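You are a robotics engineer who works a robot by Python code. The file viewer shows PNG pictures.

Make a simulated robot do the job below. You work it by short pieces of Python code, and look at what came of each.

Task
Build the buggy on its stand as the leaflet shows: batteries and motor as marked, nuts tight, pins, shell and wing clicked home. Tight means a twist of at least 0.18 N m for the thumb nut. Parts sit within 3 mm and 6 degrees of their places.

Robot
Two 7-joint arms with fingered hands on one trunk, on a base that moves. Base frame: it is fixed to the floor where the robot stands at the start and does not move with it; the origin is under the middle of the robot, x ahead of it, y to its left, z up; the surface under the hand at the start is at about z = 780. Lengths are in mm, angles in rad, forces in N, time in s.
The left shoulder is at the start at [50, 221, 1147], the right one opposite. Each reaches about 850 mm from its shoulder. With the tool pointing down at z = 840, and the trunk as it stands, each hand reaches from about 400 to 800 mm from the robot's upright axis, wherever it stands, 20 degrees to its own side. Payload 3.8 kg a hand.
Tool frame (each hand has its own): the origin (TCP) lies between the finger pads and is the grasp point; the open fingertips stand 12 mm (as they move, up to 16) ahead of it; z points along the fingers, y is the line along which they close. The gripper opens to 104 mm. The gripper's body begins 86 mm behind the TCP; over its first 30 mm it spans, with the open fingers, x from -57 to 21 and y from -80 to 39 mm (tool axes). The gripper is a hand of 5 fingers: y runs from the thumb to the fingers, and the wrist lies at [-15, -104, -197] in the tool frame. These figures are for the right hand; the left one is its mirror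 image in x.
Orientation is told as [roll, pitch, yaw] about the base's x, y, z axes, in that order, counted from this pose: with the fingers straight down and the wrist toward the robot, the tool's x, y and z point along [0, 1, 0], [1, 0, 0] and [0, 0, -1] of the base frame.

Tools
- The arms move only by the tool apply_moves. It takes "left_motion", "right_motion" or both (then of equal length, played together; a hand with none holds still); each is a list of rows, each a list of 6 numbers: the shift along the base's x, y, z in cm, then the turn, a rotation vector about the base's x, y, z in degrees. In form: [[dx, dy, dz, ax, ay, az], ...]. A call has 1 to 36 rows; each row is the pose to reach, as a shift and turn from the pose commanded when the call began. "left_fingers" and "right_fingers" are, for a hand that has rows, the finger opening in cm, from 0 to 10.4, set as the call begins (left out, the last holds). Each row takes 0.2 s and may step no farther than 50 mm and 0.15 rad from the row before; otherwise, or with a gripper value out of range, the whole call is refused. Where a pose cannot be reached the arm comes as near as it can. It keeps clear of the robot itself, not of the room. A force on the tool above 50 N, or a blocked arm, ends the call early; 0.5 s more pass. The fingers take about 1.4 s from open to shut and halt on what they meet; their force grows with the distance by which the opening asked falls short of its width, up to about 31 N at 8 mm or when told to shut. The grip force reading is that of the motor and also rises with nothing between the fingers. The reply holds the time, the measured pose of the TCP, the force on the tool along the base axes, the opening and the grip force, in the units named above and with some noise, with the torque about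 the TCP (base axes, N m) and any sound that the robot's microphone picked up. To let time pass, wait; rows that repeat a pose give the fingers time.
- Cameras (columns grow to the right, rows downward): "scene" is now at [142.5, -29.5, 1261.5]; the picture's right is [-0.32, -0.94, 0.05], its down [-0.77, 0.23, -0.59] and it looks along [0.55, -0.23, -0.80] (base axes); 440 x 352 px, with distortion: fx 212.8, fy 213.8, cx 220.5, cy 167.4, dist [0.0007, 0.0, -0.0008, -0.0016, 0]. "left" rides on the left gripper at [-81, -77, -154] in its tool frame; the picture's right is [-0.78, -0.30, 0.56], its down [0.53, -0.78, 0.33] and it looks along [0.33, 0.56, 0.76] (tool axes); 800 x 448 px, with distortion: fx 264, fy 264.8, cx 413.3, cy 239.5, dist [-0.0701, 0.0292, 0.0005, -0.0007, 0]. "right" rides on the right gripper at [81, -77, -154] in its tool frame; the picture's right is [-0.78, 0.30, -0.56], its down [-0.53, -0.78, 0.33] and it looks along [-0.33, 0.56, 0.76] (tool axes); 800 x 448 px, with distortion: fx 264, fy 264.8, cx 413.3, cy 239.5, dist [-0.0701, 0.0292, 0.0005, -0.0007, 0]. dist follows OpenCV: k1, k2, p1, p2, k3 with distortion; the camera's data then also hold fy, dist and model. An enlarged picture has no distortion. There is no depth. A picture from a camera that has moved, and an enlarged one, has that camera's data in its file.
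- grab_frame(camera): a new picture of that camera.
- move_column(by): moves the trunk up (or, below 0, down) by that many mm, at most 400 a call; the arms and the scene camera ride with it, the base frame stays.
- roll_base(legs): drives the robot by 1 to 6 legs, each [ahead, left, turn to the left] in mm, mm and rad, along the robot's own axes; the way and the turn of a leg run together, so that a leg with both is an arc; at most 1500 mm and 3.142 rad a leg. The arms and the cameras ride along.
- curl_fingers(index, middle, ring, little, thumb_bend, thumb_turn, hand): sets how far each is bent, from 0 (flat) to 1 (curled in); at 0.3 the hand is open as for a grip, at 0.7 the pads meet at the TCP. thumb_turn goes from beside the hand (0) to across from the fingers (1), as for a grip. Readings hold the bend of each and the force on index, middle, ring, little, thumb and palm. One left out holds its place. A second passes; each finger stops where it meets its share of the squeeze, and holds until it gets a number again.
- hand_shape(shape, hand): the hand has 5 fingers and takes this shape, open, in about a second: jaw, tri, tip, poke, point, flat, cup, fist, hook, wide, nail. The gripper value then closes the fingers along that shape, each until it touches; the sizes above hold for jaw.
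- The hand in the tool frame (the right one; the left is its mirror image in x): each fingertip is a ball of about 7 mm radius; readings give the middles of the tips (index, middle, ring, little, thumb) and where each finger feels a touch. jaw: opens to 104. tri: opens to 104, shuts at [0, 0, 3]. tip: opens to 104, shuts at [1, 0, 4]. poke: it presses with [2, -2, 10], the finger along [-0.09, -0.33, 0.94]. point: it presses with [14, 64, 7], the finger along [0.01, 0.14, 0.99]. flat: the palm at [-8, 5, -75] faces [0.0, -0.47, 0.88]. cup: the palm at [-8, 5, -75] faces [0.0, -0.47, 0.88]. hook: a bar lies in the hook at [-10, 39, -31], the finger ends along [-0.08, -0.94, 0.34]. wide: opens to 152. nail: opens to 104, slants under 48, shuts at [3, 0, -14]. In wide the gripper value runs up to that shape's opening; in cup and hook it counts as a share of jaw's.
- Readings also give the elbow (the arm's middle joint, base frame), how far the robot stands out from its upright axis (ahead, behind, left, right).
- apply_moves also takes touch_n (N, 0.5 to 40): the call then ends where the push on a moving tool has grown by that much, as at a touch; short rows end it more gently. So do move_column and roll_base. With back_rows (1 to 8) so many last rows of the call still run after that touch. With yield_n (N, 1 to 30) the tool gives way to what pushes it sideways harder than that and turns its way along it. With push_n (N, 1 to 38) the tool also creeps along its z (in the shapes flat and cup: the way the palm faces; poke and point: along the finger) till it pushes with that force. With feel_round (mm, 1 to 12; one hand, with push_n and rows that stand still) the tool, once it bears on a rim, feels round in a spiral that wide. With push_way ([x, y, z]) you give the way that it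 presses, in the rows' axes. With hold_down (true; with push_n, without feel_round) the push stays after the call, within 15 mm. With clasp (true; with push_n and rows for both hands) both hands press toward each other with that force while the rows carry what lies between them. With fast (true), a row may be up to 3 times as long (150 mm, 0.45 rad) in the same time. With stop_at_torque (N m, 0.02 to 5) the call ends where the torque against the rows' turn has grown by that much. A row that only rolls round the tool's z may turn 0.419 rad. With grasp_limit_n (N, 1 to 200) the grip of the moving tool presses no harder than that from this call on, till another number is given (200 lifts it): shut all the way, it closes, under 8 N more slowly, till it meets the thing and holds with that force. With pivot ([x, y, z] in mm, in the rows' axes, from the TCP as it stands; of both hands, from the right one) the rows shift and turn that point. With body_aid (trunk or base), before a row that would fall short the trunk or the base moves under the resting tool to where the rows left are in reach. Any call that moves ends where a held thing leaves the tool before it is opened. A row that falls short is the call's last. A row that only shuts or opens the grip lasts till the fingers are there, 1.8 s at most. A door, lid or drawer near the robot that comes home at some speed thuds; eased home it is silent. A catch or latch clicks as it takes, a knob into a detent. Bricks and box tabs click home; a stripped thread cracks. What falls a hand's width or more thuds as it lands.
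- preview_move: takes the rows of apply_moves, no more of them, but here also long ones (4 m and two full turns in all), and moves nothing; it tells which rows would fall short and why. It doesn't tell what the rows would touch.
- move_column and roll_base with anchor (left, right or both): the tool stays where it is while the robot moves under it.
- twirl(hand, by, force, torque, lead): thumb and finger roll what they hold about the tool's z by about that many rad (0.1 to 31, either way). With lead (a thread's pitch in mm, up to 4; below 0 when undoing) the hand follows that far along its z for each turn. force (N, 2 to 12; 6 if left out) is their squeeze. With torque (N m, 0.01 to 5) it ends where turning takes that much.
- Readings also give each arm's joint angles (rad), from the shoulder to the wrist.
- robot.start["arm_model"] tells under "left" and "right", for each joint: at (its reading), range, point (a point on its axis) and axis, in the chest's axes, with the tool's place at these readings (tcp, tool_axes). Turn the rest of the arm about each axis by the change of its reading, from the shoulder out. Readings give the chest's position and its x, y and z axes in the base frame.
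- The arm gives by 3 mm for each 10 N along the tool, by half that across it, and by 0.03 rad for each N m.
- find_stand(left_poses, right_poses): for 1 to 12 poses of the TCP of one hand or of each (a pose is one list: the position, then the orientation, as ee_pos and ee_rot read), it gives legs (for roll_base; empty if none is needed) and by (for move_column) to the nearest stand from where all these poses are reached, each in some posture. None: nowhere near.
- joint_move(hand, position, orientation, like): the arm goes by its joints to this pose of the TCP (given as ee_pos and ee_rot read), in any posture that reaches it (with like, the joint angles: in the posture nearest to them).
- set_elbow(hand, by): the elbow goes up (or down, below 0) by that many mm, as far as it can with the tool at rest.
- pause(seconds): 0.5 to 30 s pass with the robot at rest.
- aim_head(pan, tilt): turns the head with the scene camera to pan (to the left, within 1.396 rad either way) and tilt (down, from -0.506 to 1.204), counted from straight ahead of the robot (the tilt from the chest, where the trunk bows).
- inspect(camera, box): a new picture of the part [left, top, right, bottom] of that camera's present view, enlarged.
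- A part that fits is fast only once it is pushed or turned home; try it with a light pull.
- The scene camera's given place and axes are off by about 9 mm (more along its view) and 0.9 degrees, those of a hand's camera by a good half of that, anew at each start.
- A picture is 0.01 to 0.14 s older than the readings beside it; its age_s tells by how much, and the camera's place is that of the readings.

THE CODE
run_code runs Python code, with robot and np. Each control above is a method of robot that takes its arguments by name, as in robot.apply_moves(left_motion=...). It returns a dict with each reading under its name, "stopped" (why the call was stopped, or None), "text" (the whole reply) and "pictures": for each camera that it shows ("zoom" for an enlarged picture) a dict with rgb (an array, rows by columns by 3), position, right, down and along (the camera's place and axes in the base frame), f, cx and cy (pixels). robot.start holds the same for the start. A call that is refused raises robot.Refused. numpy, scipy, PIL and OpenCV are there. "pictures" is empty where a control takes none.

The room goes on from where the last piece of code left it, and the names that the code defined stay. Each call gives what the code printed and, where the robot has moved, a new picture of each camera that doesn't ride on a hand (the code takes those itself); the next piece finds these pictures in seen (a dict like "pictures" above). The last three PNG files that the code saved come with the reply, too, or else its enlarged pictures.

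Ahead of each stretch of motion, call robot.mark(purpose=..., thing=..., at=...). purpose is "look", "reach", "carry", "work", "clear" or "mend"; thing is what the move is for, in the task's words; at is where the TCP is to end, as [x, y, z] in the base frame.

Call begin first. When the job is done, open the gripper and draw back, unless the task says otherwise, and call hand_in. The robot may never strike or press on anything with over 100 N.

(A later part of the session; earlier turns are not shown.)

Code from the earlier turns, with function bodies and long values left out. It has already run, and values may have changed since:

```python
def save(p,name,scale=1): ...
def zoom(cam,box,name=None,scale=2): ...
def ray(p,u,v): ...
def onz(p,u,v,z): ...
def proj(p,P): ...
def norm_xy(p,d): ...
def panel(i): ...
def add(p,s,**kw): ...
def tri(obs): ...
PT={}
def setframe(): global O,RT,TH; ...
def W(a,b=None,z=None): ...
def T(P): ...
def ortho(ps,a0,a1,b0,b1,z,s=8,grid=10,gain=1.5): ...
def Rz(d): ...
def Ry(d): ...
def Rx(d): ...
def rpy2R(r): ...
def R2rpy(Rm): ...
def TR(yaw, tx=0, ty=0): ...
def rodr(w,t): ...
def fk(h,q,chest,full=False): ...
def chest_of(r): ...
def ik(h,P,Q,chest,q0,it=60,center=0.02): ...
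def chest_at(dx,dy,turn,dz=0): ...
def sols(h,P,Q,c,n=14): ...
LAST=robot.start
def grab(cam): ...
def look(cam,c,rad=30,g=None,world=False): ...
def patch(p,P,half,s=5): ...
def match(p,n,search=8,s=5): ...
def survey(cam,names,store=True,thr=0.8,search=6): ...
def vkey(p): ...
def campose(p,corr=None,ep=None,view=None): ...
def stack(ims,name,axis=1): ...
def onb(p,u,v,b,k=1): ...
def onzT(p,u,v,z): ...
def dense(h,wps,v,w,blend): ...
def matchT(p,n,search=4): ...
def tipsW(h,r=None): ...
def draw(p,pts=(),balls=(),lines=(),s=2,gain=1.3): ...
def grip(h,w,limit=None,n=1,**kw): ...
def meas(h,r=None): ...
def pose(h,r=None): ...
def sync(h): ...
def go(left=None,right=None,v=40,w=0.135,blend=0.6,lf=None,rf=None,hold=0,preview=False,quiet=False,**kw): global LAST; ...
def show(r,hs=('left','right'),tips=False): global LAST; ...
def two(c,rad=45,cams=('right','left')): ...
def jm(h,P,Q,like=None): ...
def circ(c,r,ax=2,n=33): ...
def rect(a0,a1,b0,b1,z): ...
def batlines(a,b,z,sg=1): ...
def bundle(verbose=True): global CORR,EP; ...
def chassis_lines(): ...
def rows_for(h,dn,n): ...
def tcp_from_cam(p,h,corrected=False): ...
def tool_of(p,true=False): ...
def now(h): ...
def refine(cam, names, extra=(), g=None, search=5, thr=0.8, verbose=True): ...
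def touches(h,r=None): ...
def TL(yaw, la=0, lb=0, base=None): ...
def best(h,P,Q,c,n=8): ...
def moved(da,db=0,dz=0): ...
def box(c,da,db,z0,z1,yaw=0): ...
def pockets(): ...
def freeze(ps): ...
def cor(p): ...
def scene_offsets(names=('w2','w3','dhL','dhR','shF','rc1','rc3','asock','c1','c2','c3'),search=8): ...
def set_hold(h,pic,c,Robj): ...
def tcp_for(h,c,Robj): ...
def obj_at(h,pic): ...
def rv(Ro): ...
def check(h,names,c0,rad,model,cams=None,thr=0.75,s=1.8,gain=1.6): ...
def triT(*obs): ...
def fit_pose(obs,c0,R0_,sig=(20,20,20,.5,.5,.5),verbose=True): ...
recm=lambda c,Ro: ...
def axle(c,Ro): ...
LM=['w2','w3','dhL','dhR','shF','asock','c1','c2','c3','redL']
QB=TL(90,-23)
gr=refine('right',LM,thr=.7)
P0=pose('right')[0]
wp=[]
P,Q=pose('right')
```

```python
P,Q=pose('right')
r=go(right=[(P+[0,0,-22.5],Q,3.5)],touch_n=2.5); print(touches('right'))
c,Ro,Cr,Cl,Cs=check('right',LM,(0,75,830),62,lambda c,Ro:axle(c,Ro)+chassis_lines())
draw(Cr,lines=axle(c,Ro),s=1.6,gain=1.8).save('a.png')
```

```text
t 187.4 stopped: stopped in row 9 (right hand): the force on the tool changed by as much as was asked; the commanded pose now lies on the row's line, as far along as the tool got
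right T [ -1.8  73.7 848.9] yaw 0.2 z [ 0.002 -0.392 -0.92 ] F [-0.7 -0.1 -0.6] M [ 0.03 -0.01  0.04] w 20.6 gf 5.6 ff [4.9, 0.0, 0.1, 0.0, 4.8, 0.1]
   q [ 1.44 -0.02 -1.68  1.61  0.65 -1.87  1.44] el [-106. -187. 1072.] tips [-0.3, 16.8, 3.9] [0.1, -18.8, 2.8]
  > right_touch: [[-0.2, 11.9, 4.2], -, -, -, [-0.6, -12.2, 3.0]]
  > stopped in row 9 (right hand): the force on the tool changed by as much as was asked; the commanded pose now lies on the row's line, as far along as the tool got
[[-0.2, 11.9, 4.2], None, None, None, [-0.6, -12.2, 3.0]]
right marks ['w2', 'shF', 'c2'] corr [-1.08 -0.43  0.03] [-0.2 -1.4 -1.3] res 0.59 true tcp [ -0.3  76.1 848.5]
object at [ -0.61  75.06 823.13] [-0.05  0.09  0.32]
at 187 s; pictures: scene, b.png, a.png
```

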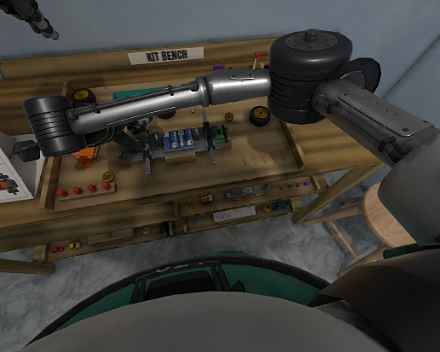

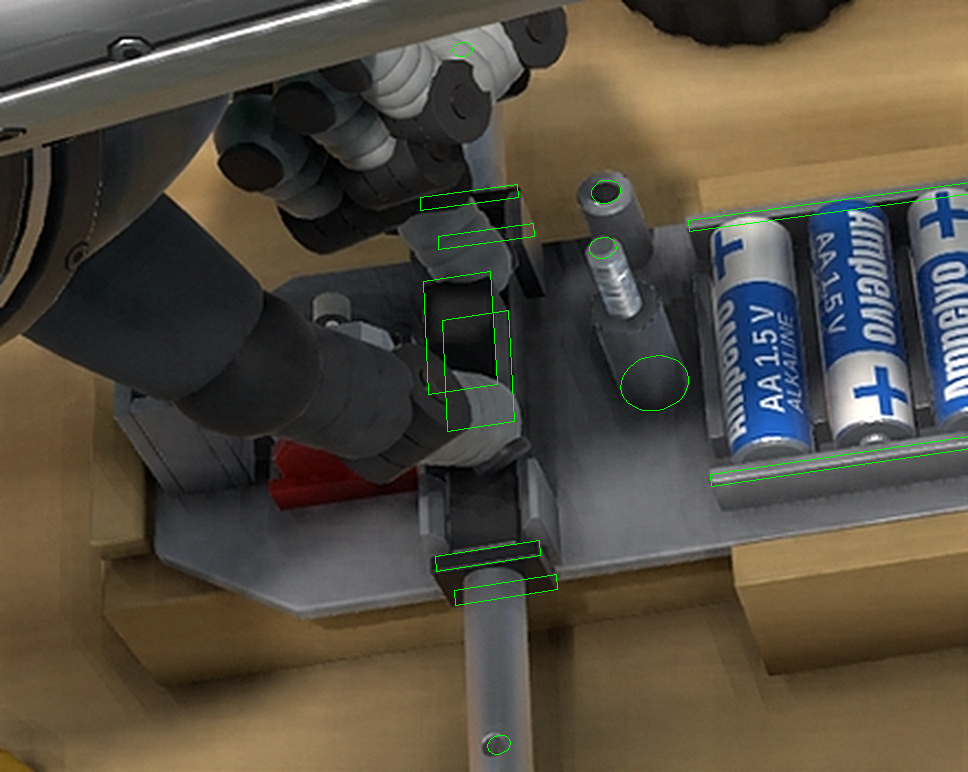

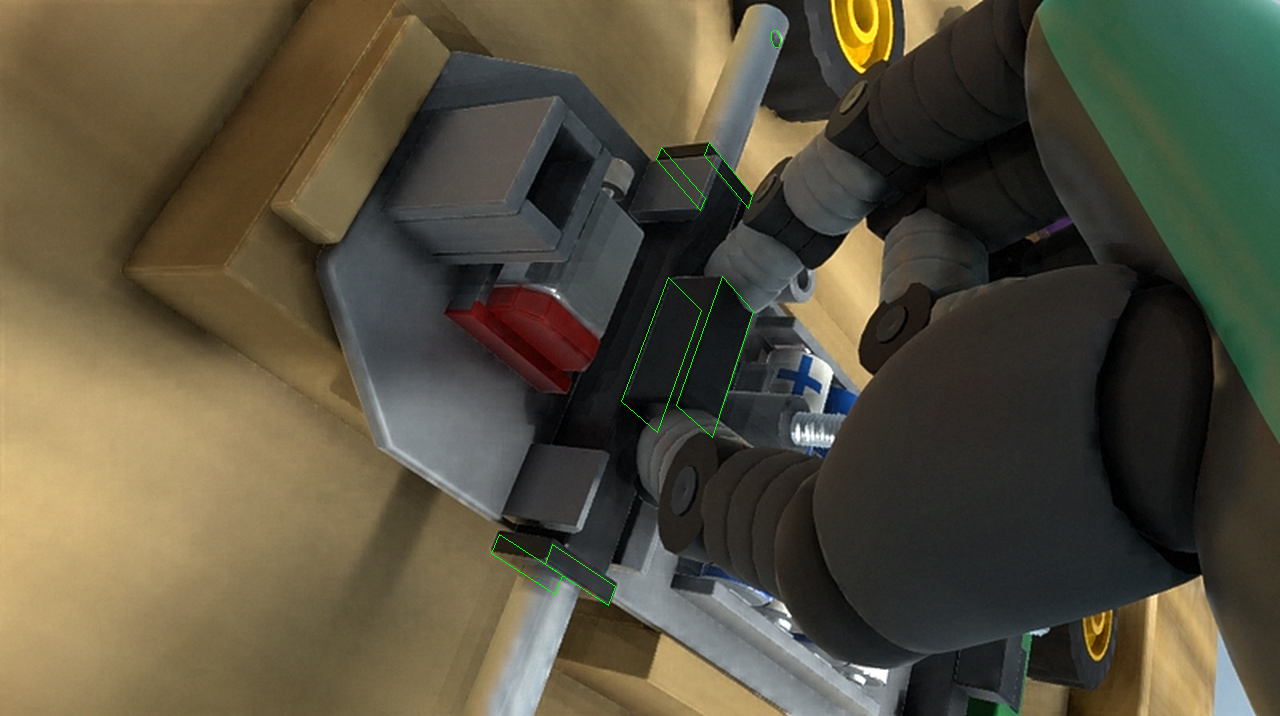

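```python
for n in PT: print(n,T(PT[n]).round(1))
gl=refine('left',LM,thr=.75)
dL,dR=T(PT['dhL']),T(PT['dhR']); u=(dL-dR)/np.linalg.norm(dL-dR); dc=(dL+dR)/2; print(dc,u,np.linalg.norm(dL-dR))
def deck(c,Ro,pg=79.5):
    f=lambda X:W(np.array(c)+np.array(X,float)@Ro.T); t=np.linspace(0,2*np.pi,21)
    L_=[f([[23.5,88.5,z],[23.5,-88.5,z],[-23.5,-88.5,z],[-23.5,88.5,z],[23.5,88.5,z]]) for z in (0,)]
    for s in (1,-1):
        L_+=[f(np.c_[3.5*np.cos(t),s*47+3.5*np.sin(t),0*t])]+[f(np.c_[2.5*np.cos(t),s*pg+2.5*np.sin(t),z+0*t]) for z in (0,12)]
    return L_
yd=np.degrees(np.arctan2(-u[0],u[1])); print(yd)
ls=deck(dc,Rz(yd))
ims=[look('left',dc+s*u*65,32,gl) for s in (1,-1)]
stack([draw(p,lines=ls,s=1.6,gain=1.6) for p in ims],'a.png',0)
```

```text
ahole [ 190.7 -240.9  809.5]
asock [ 30.5  50.  840.2]
ax1L [249.9  89.  801.2]
ax1R [249.9 -60.1 801.2]
ax2L [123.9 -91.8 801.4]
ax2R [ 128.8 -241.   801.3]
dhL [207.7 131.9 794.4]
dhR [207.8  37.8 794.3]
m1 [-17.1  27.1 823.1]
m2 [ 17.    8.9 822.8]
m3 [-17.   -9.1 822.7]
m4 [ 16.9 -27.1 822.9]
nut2 [  79.  -147.9  802.5]
p1 [ 18.8  27.2 822.9]
p2 [-15.3   9.1 822.7]
p3 [ 18.8  -8.9 822.9]
p4 [-15.3 -26.9 822.8]
studL [  0.   47.1 863.2]
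studR [ -0.  -47.1 863.5]
w2 [132.6  26.4 816.3]
w3 [192.9 -82.1 816.2]
mo1 [ 192.6 -178.8  809.2]
mo2 [ 198.5 -197.6  809.3]
mo3 [ 183.7 -200.1  812.5]
mo4 [ 178.6 -182.9  812.3]
nut1 [-53.7 172.3 802.6]
pin1 [-84.9 260.1 822. ]
pin2 [-85.  230.2 821.7]
pin3 [-85.1 199.9 822.2]
pin4 [-85. 170. 822.]
rc1 [130.4 142.6 805.8]
rc2 [128.5 126.7 805.4]
rc3 [118.7 127.8 805.4]
rc4 [120.4 143.7 806.2]
shF [ -4.3 233.6 793.4]
shR [152.8 201.8 793.5]
wg2 [ 233.6 -165.2  847.1]
wg3 [ 145.8 -164.3  848.8]
wg4 [ 144.4 -129.   849.2]
bp1 [ -49.5 -167.7  814.1]
bp2 [ -49.6 -194.5  814.9]
bp3 [ -49.8 -219.   814.9]
bp4 [ -50.2 -242.3  814.2]
redL [-14.  112.3 828.8]
c1 [ 35.5 110.  822.8]
c2 [-35.6 110.  822.8]
c3 [ 35.5 -99.3 822.8]
left marks ['w2', 'w3', 'dhL', 'dhR', 'shF'] corr [-1.09  0.55 -0.67] [ 0.2 -0.   0.5] res 0.12 true tcp [  69.5  215.2 1030.8]
[207.7132691   84.81707493 794.37144386] [-0.00098473  0.99999895  0.001064  ] 94.10227019619809
0.05642087255032742
at 187 s; pictures: a.png
```

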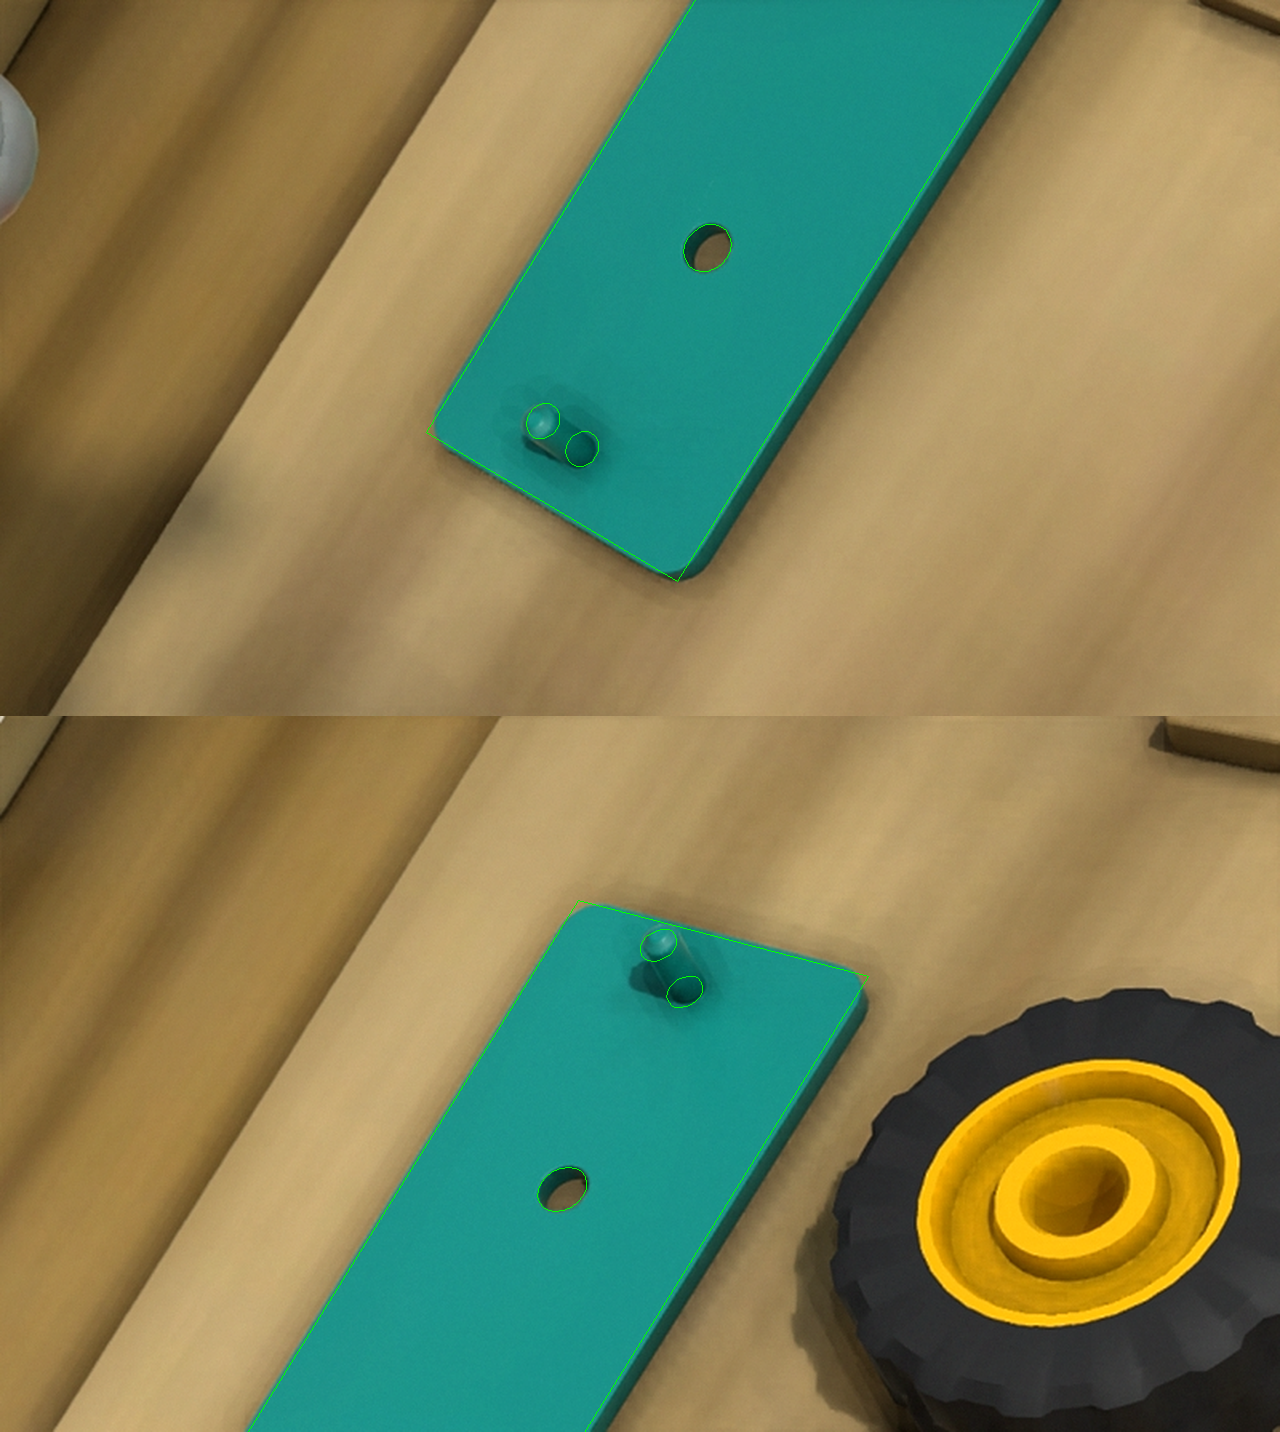

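```python
robot.mark(purpose='clear',thing='rear axle',at=W([0,84,890]).tolist())
sync('right'); P,Q=pose('right')
r=go(right=[(P+[0,.5,1],Q,1),(P+[0,3,8],Q,7),(P+[0,9,38],Q,20)],rf=30)
PR=dc-u*79.6; PLf=dc+u*79.6; print(PR,PLf)
QR=TL(58); QL=TL(-58)
wr=[((50,60,905),TL(15,0,15),40),((160,15,890),TL(50,0,3),40),((203,6,855),QR,28),((PR[0],PR[1],826),QR,12)]
wl=[((130,200,960),TL(-42),40),((195,170,880),TL(-55),36),((PLf[0],PLf[1],850),QL,24),((PLf[0],PLf[1],826),QL,12)]
go(left=wl,right=wr,preview=True)
```

```text
t 189.9 stopped: None
right T [ -1.4  84.5 888.5] yaw 0.2 z [ 0.002 -0.392 -0.92 ] F [ 0.3 -0.6  0.6] M [ 0.01 -0.01  0.  ] w 30.7 gf 0.1 ff [0.0, 0.0, 0.0, 0.0, 0.0, 0.1]
   q [ 1.48 -0.05 -1.61  1.61  0.68 -1.94  1.4 ] el [-105. -180. 1087.] tips [0.7, 23.8, 4.3] [0.2, -23.6, 3.3]
[207.79165355   5.21715858 794.28674961] [207.63488465 164.41699128 794.45613812]
14 rows; every row is in reach
left fingertips at the last pose, as now bent (base frame): [[639.0, -92.0, 824.0], [656.0, -89.0, 823.0], [673.0, -86.0, 827.0], [687.0, -79.0, 847.0], [617.0, 23.0, 825.0]]
right fingertips at the last pose, as now bent (base frame): [[601.0, -170.0, 822.0], [585.0, -194.0, 874.0], [594.0, -208.0, 882.0], [600.0, -218.0, 889.0], [565.0, -200.0, 823.0]]
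at 190 s; pictures: scene
```

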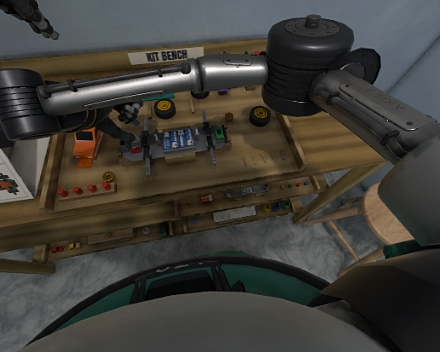

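```python
robot.mark(purpose='reach',thing='deck (by its two pegs)',at=W([PLf[0],PLf[1],807]).tolist())
r=robot.hand_shape(shape='nail',hand='left'); show(r,['left'])
r=go(left=wl,right=wr,lf=17,rf=17)
print(LAST['left_fingertips'],LAST['right_fingertips'])
LM2=['w2','w3','dhL','dhR','shF','asock','c1','c2','c3']
ims=[]
for h,Pp in (('right',PR),('left',PLf)):
    g=refine(h,LM2,thr=.75); P,Q=tool_of(g,True); ti=np.array(LAST[h+'_fingertips'])
    ims.append(draw(look(h,Pp+[0,0,18],36,g),lines=ls,balls=[(P+Q@ti[0],7),(P+Q@ti[4],7)],s=1.7,gain=1.6))
stack(ims,'a.png',0)
Cs=look('scene',dc+[0,0,20],110); draw(Cs,lines=ls,s=2.6,gain=1.6).save('b.png')
```

```text
t 190.8 stopped: None
left T [  69.3  215.1 1029.5] yaw -30.0 z [-0.004  0.001 -1.   ] F [-0.   0.1  0.1] M [0.   0.02 0.03] w 97.6 gf 0.0 ff [0.1, 0.1, 0.1, 0.0, 0.0, 0.1]
   q [ 1.26  1.16 -0.83  2.01  1.38 -1.31  0.26] el [-252.  476. 1111.] tips [1.0, 58.3, 2.9] [-0.3, -59.1, 2.6]
t 194.2 stopped: None
left T [207.1 165.  826.1] yaw -57.9 z [ 0.     0.004 -1.   ] F [ 0.7 -0.4  0.2] M [ 0.01 -0.02 -0.02] w 17.3 gf 0.0 ff [0.1, 0.0, 0.0, 0.0, 0.0, 0.1]
   q [ 1.16  0.56 -0.96  1.07  1.46 -1.09 -0.75] el [-150.  354. 1032.] tips [-2.8, 16.2, -14.4] [-1.9, -16.4, -14.1]
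right T [209.6   6.9 826.4] yaw 57.4 z [ 0.001  0.    -1.   ] F [0.5 1.  0.4] M [ 0.03 -0.   -0.03] w 16.5 gf 0.0 ff [0.0, 0.0, 0.0, 0.0, 0.0, 0.0]
   q [ 1.34  0.22 -1.29  0.91  1.45 -0.91 -0.46] el [-116. -264. 1058.] tips [1.2, 14.8, 3.9] [0.2, -17.1, 2.6]
[[-2.8, 16.2, -14.4], [9.2, -3.1, -47.3], [25.2, -7.5, -55.4], [36.0, -8.5, -62.1], [-1.9, -16.4, -14.1]] [[1.2, 14.8, 3.9], [-8.7, -4.1, -46.6], [-25.0, -7.4, -55.6], [-36.5, -9.0, -61.6], [0.2, -17.1, 2.6]]
right marks ['dhL', 'dhR', 'c1'] corr [-0.42  0.71  0.53] [-0.8 -0.1  0.4] res 0.08 true tcp [209.1   6.2 825.4]
left marks ['w2', 'w3', 'dhL', 'dhR', 'asock', 'c1'] corr [-0.    0.6   1.09] [ 0.3  0.3 -0.7] res 0.5 true tcp [207.6 165.3 827.6]
at 194 s; pictures: scene, a.png, b.png
```

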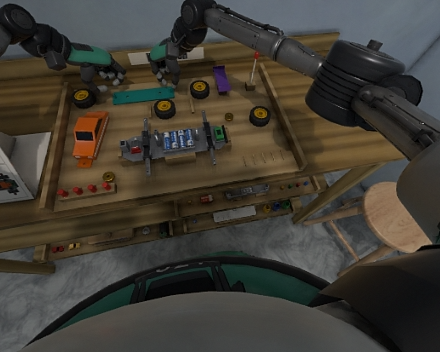

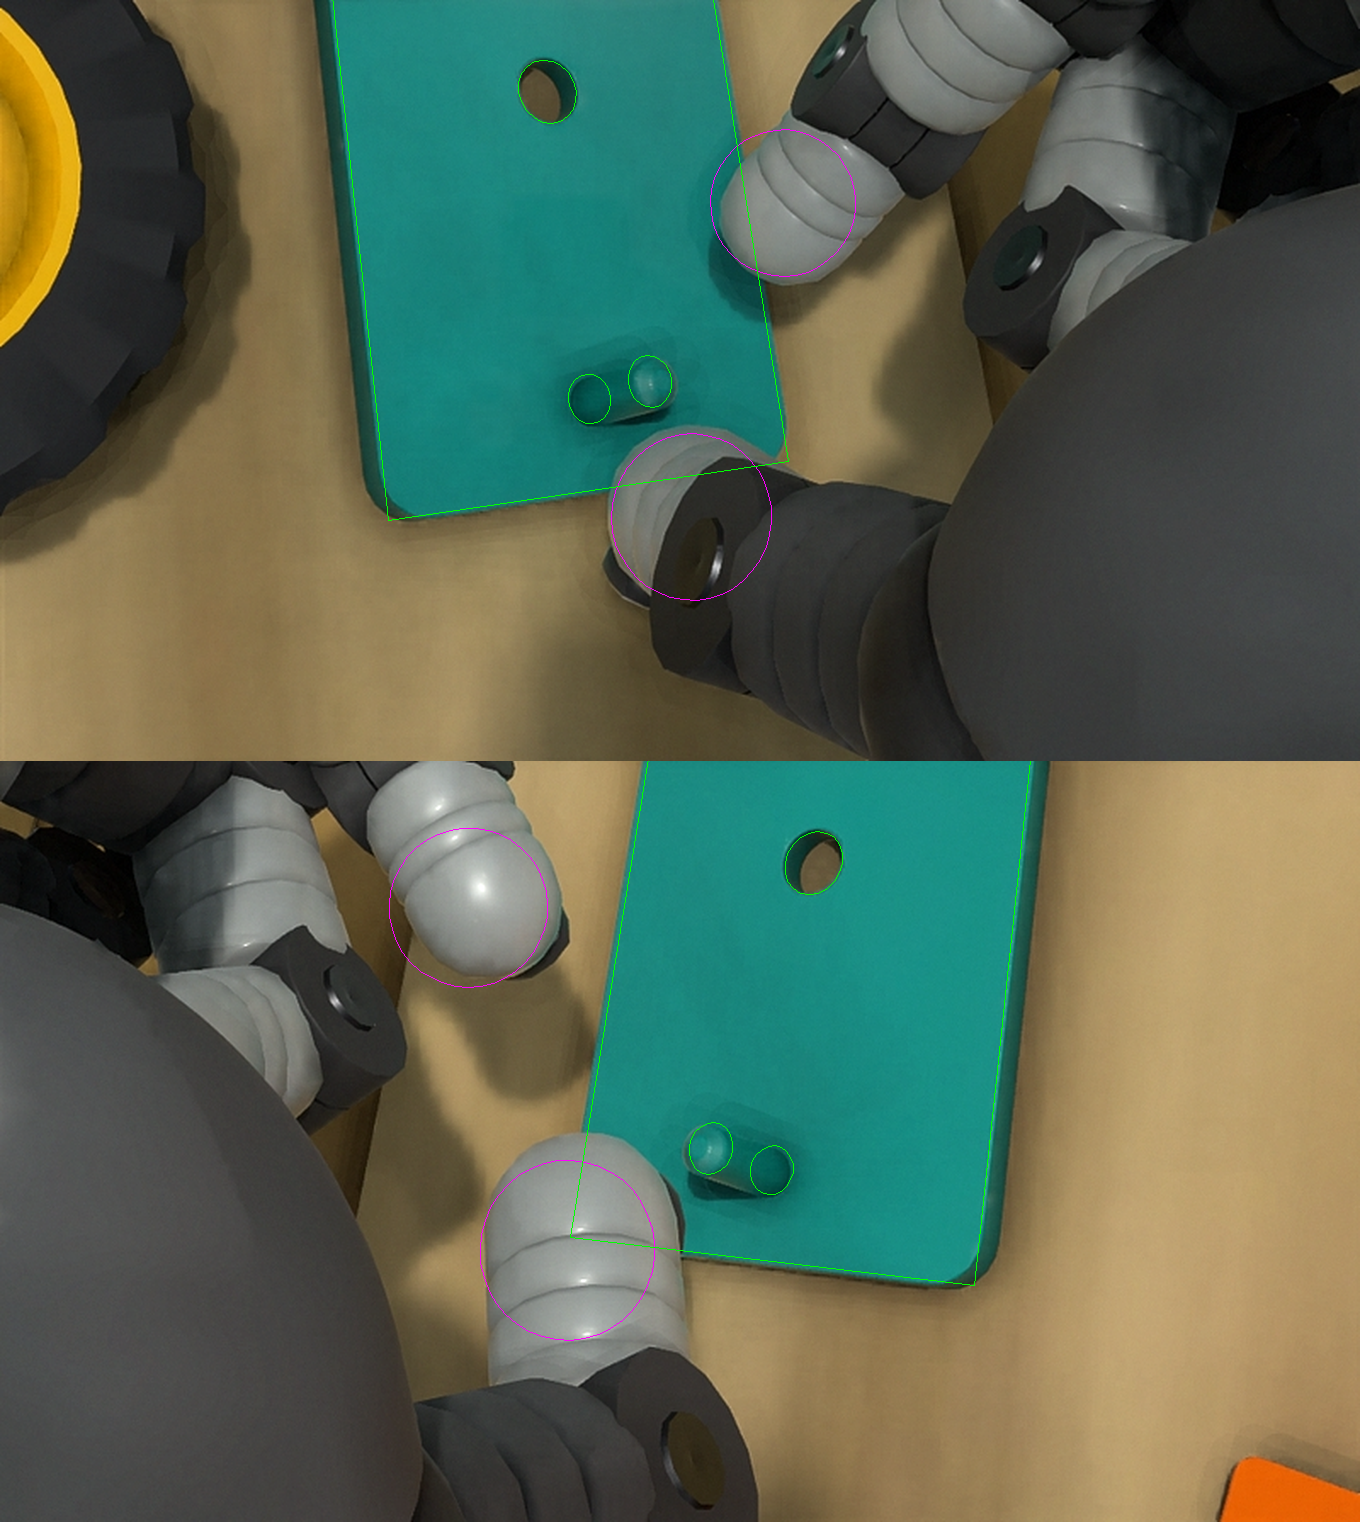

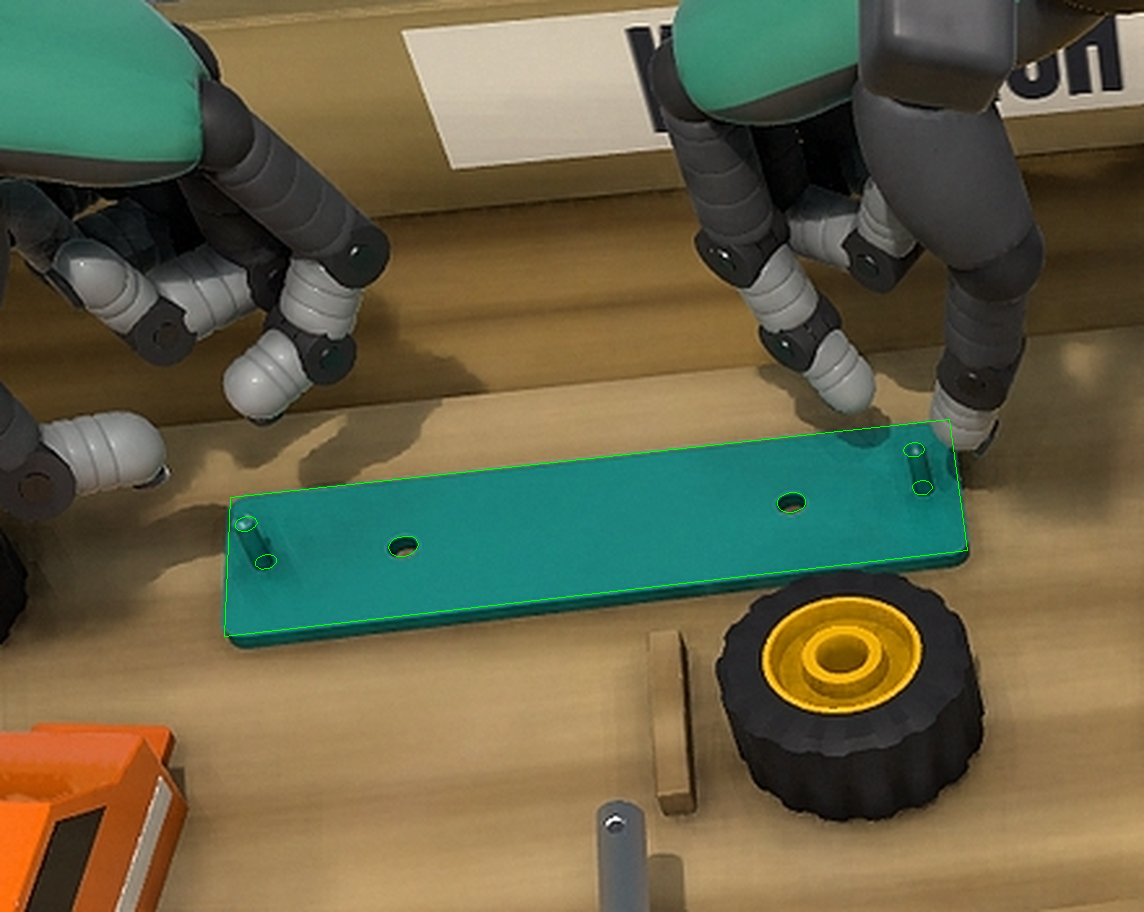

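```python
Pr,Qr=pose('right'); Pl,Ql=pose('left')
Pr2=Pr+[-.6,-1.4,0]; Pr2[2]=808.3; Pl2=Pl+[2.0,.4,0]; Pl2[2]=790
r=go(left=[(Pl2+[0,0,16],Ql,10),(Pl2,Ql,5)],right=[(Pr2+[0,0,8],Qr,5),(Pr2,Qr,2.5)],touch_n=2.5)
print(touches('left'),touches('right'))
def both_view(Ps,rad=36,lines=(),names=LM2,s=1.7):
    ims=[]; out={}
    for h,Pp in zip(('right','left'),Ps):
        g=refine(h,names,thr=.75); P,Q=tool_of(g,True); ti=np.array(LAST[h+'_fingertips']); out[h]=g
        print(h,'pinch centre',T(P+Q@((ti[0]+ti[4])/2)).round(1))
        ims.append(draw(look(h,Pp,rad,g),lines=lines,balls=[(P+Q@ti[0],7),(P+Q@ti[4],7)],s=s,gain=1.6))
    stack(ims,'a.png',0); return out
G=both_view([PR+[0,0,8],PLf+[0,0,8]],30,ls)
Cs=look('scene',dc+[0,0,10],110); draw(Cs,lines=ls,s=2.6,gain=1.6).save('b.png')
```

```text
t 196.6 stopped: None
left T [209.1 165.1 791. ] yaw -57.9 z [ 0.     0.004 -1.   ] F [-0.5 -0.2 -0.2] M [ 0.02 -0.03 -0.01] w 17.3 gf 0.0 ff [0.0, 0.1, 0.0, 0.0, 0.0, 0.1]
   q [ 1.14  0.53 -1.    0.98  1.49 -1.03 -0.82] el [-150.  345. 1024.] tips [-2.8, 16.2, -14.4] [-1.9, -16.4, -14.1]
right T [208.1   5.1 808.7] yaw 57.8 z [ 0.  0. -1.] F [-0.2 -0.2  0.3] M [-0.03 -0.02  0.01] w 16.5 gf 0.0 ff [0.0, 0.0, 0.0, 0.0, 0.0, 0.0]
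   q [ 1.32  0.21 -1.29  0.88  1.45 -0.89 -0.5 ] el [-113. -258. 1049.] tips [1.2, 14.8, 3.9] [0.2, -17.1, 2.6]
None None
right marks ['dhL', 'dhR', 'c1'] corr [-0.68  0.75 -0.56] [-0.8 -0.7  0.7] res 0.07 true tcp [207.9   5.5 808.5]
right pinch centre [206.7   4.9 805.3]
left marks ['w2', 'w3', 'dhL', 'dhR'] corr [-0.5   0.83  1.48] [-0.5 -0.7 -1.8] res 0.16 true tcp [210.  165.5 791.2]
left pinch centre [208.  164.3 805.5]
at 197 s; pictures: scene, a.png, b.png
```

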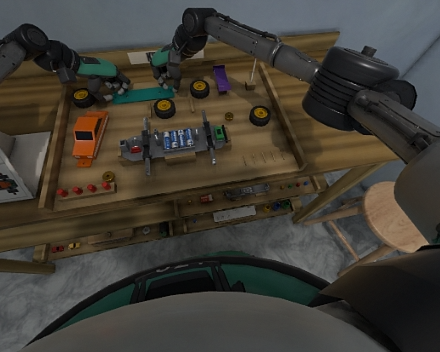

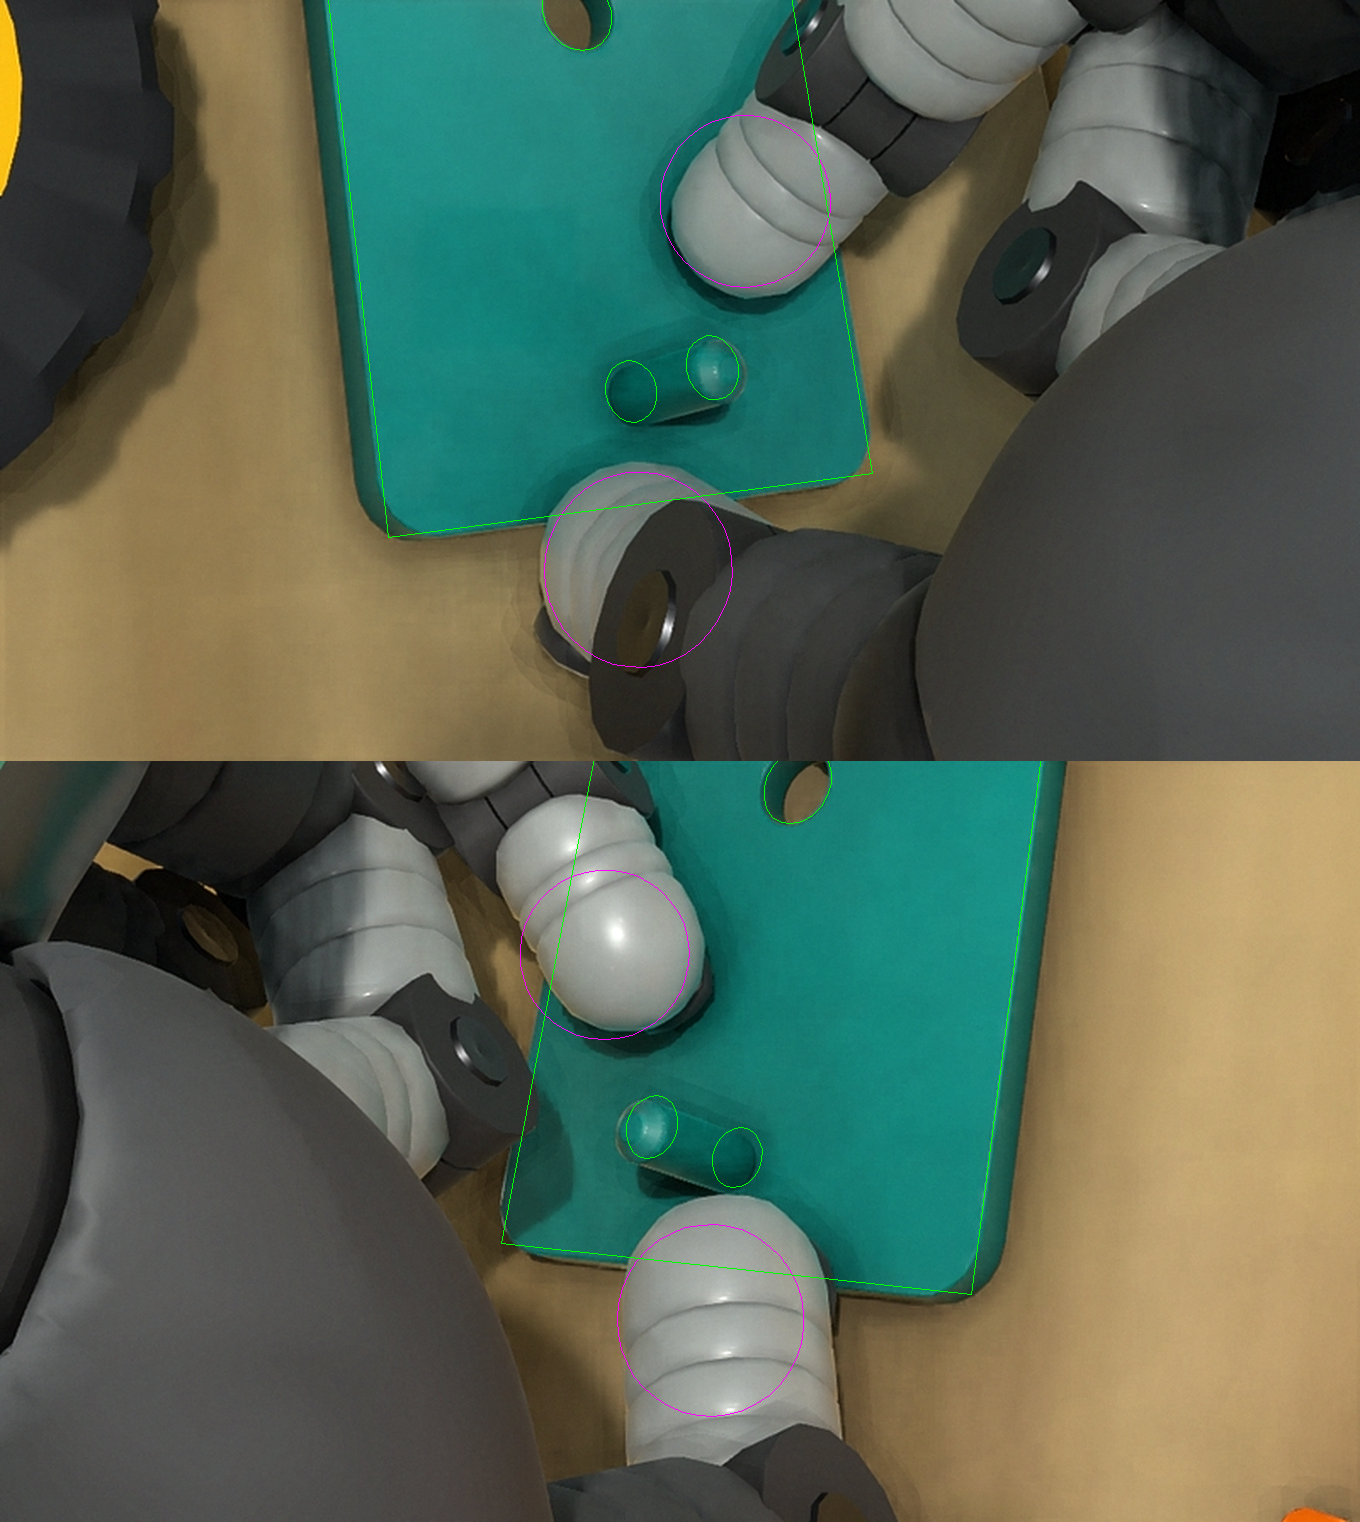

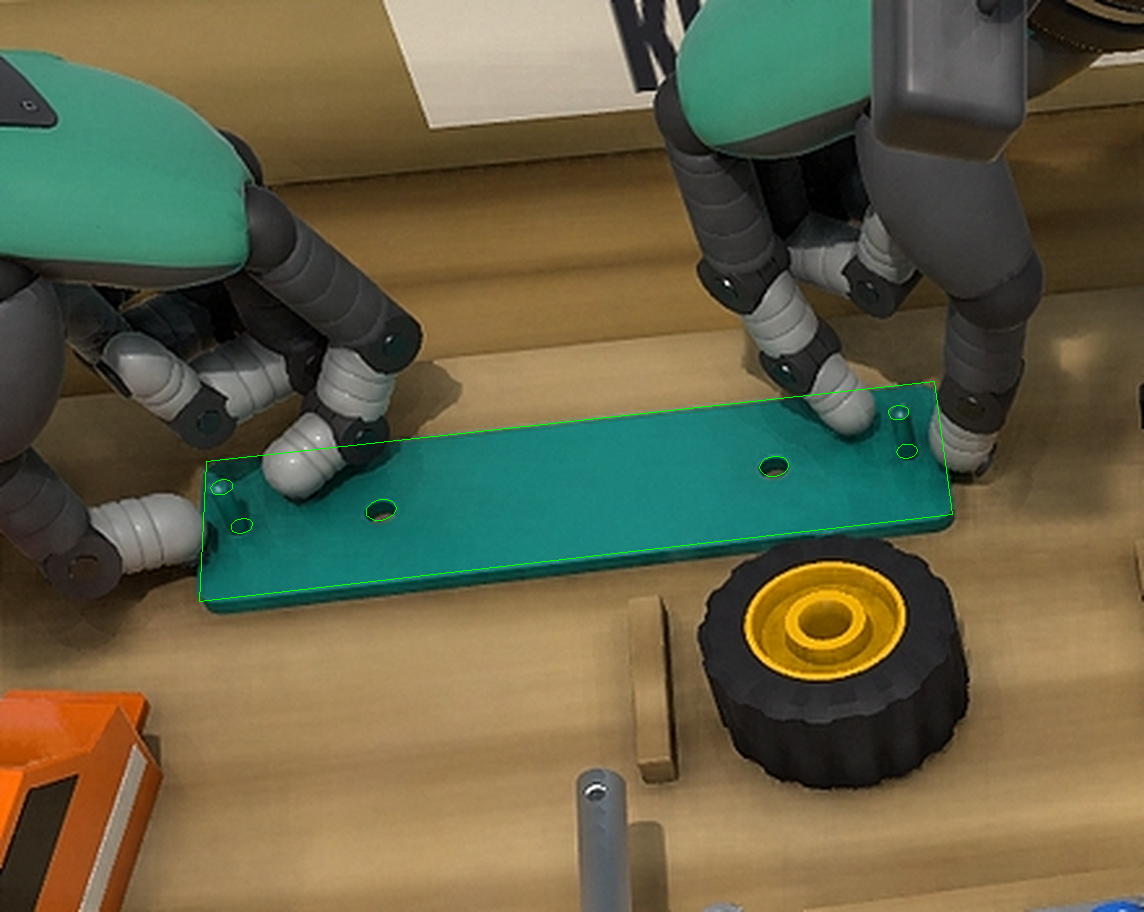

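```python
Pr,Qr=pose('right'); Pl,Ql=pose('left')
r=go(left=[(Pl+[0,0,-1.8],Ql,.6)],right=[(Pr+[.6,.2,-1.5],Qr,.6)],lf=10,rf=10,touch_n=2)
print(touches('left'),touches('right'))
G=both_view([PR+[0,0,8],PLf+[0,0,8]],26,ls)
```

```text
t 198.9 stopped: stopped in row 6 (right hand): the force on the tool changed by as much as was asked; the commanded pose now lies on the row's line, as far along as the tool got
left T [209.7 163.3 788.4] yaw -57.9 z [ 0.     0.004 -1.   ] F [ 0.3  0.3 -0.6] M [ 0.02 -0.02 -0.02] w 10.4 gf 0.1 ff [0.1, 0.1, 0.0, 0.1, 0.1, 0.1]
   q [ 1.14  0.53 -1.    0.98  1.49 -1.02 -0.82] el [-149.  343. 1023.] tips [-3.4, 12.0, -14.0] [-1.3, -13.7, -14.1]
right T [209.    4.8 807.4] yaw 57.8 z [ 0.  0. -1.] F [ 0.1 -0.9  1. ] M [ 0.01 -0.02  0.01] w 11.1 gf 0.0 ff [1.1, 0.1, 0.0, 0.1, 0.1, 0.0]
   q [ 1.32  0.21 -1.28  0.88  1.45 -0.89 -0.51] el [-115. -260. 1047.] tips [0.9, 10.5, 3.5] [-0.1, -14.2, 2.5]
  > right_touch: [[3.5, 13.5, 12.3], -, -, -, -]
  > stopped in row 6 (right hand): the force on the tool changed by as much as was asked; the commanded pose now lies on the row's line, as far along as the tool got
None [[3.5, 13.5, 12.3], None, None, None, None]
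right marks ['dhL', 'dhR', 'c1'] corr [-1.56 -0.42 -0.31] [ 0.2 -1.8 -0.2] res 1.09 true tcp [208.    6.1 806.5]
right pinch centre [206.7   4.8 803.5]
left marks ['w2', 'w3', 'dhL', 'dhR'] corr [ 0.56 -0.07  2.57] [  1.4   0.2 -10.9] res 0.75 true tcp [209.1 164.6 788. ]
left pinch centre [206.7 164.1 802. ]
at 199 s; pictures: scene, a.png
```

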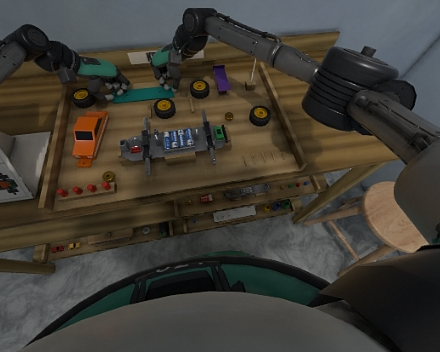

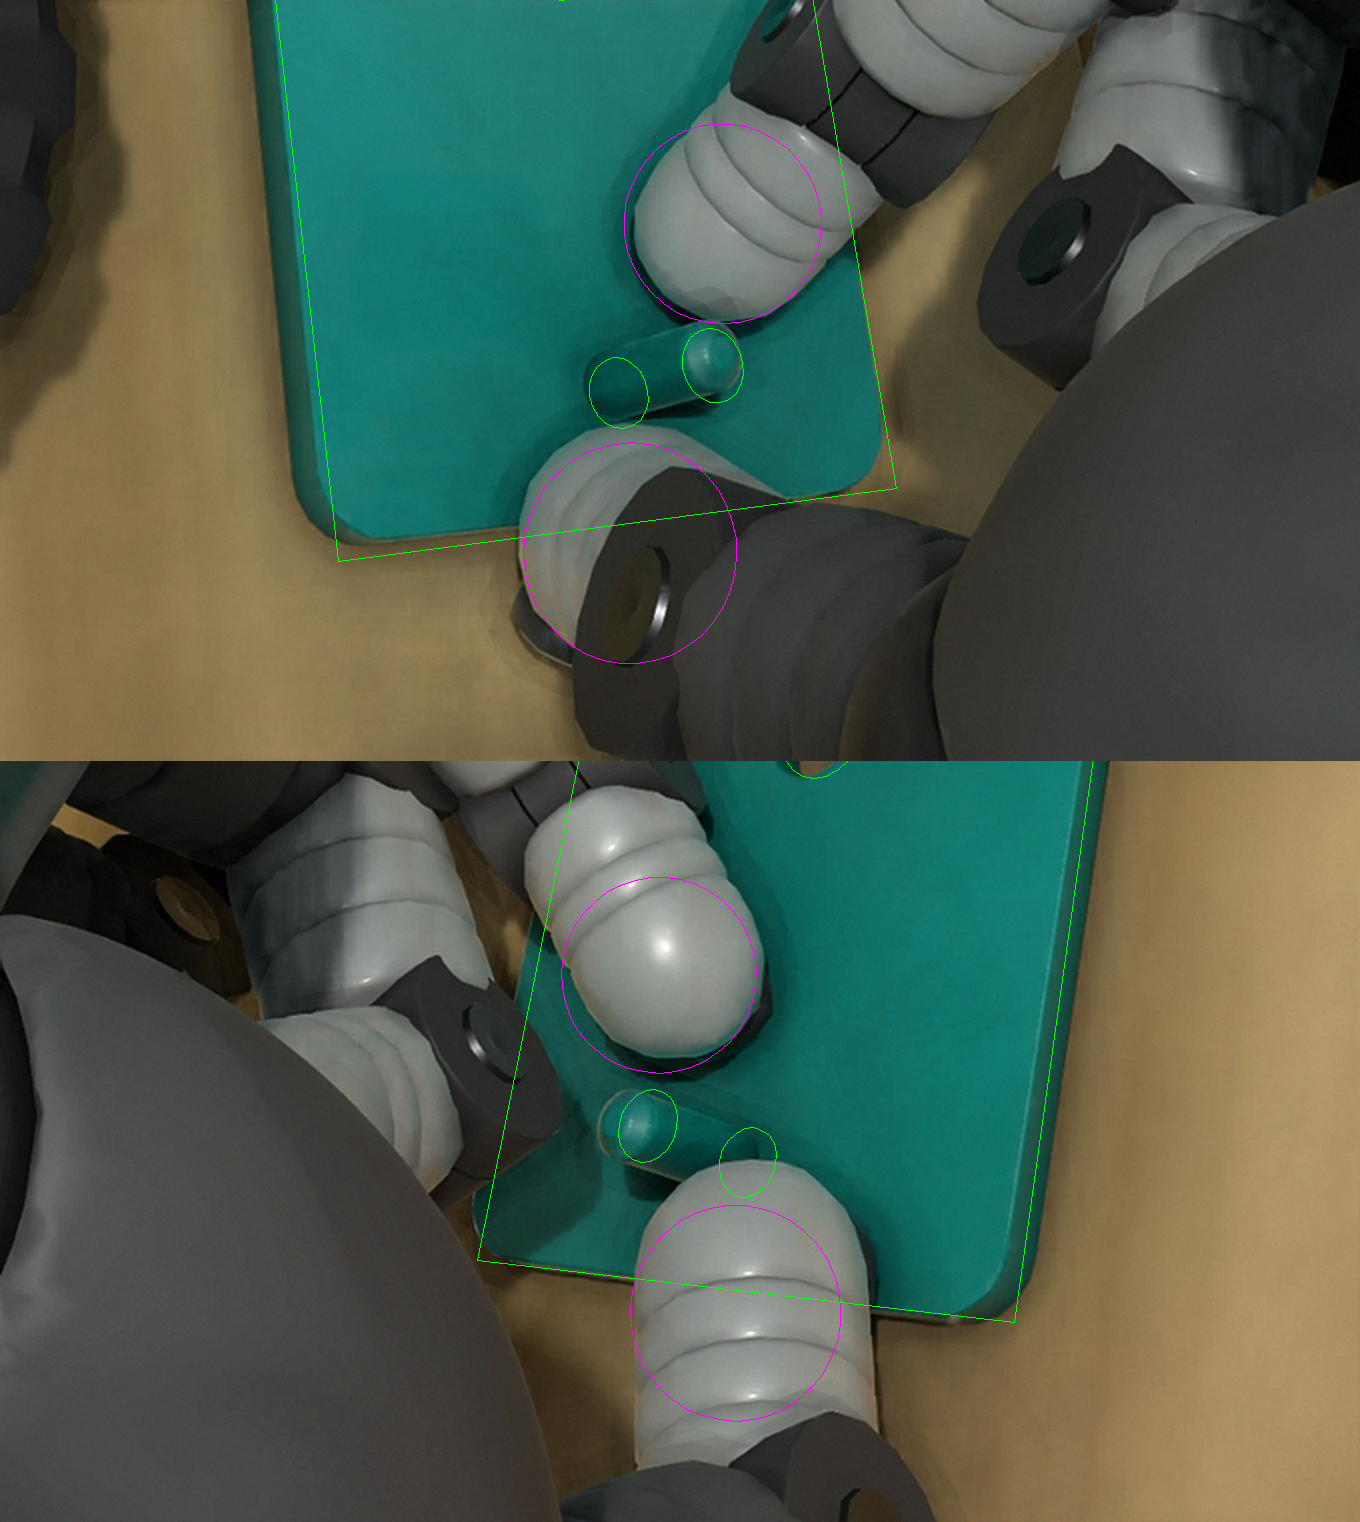

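```python
sync('left'); sync('right'); Pl,Ql=pose('left')
r=go(left=[(Pl+[1.4,1.3,0],Ql,2)],quiet=True)
r=robot.apply_moves(left_motion=[[0]*6]*2,right_motion=[[0]*6]*2,left_fingers=0,right_fingers=0,grasp_limit_n=9); show(r)
print(touches('left'),touches('right'))
LM3=['w2','w3','shF','asock','c1','c2','c3']
G=both_view([PR+[0,0,8],PLf+[0,0,8]],40,ls,LM3)
```

```text
t 201.7 stopped: None
left T [209.7 167.6 789.7] yaw -57.9 z [ 0.003  0.003 -1.   ] F [ 0.3 -1.4  0.5] M [-0.01 -0.03  0.02] w 2.7 gf 8.9 ff [6.8, 0.0, 0.0, 0.1, 5.2, 0.0]
   q [ 1.15  0.52 -1.    0.96  1.49 -1.03 -0.83] el [-148.  341. 1023.] tips [-3.5, 6.1, -13.4] [-3.5, -8.8, -16.3]
right T [209.    4.7 807.8] yaw 57.9 z [ 0.001  0.    -1.   ] F [0.1 1.7 0.5] M [0.06 0.02 0.01] w 2.1 gf 9.1 ff [11.3, 0.0, 0.1, 0.0, 7.7, 0.0]
   q [ 1.32  0.21 -1.28  0.88  1.45 -0.89 -0.51] el [-115. -259. 1049.] tips [1.4, 8.4, 3.8] [-0.2, -6.9, 1.9]
  > left_touch: [[-0.6, 1.6, -9.5], -, -, -, [-0.6, -3.4, -15.3]]
  > right_touch: [[2.0, 5.2, 5.0], -, -, -, [1.0, -1.6, 2.4]]
[[-0.6, 1.6, -9.5], None, None, None, [-0.6, -3.4, -15.3]] [[2.0, 5.2, 5.0], None, None, None, [1.0, -1.6, 2.4]]
right marks ['c1'] corr [-0.63 -0.08 -1.12] [ 0.3 -0.8 -0.1] res 0.02 true tcp [208.5   5.3 808. ]
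right pinch centre [208.4   6.3 805.2]
left marks ['w2', 'w3'] corr [0.11 0.88 0.18] [-0.2 -0.2  0.2] res 0.06 true tcp [211.9 166.3 790. ]
left pinch centre [208.2 165.5 804.9]
at 202 s; pictures: scene, a.png
```

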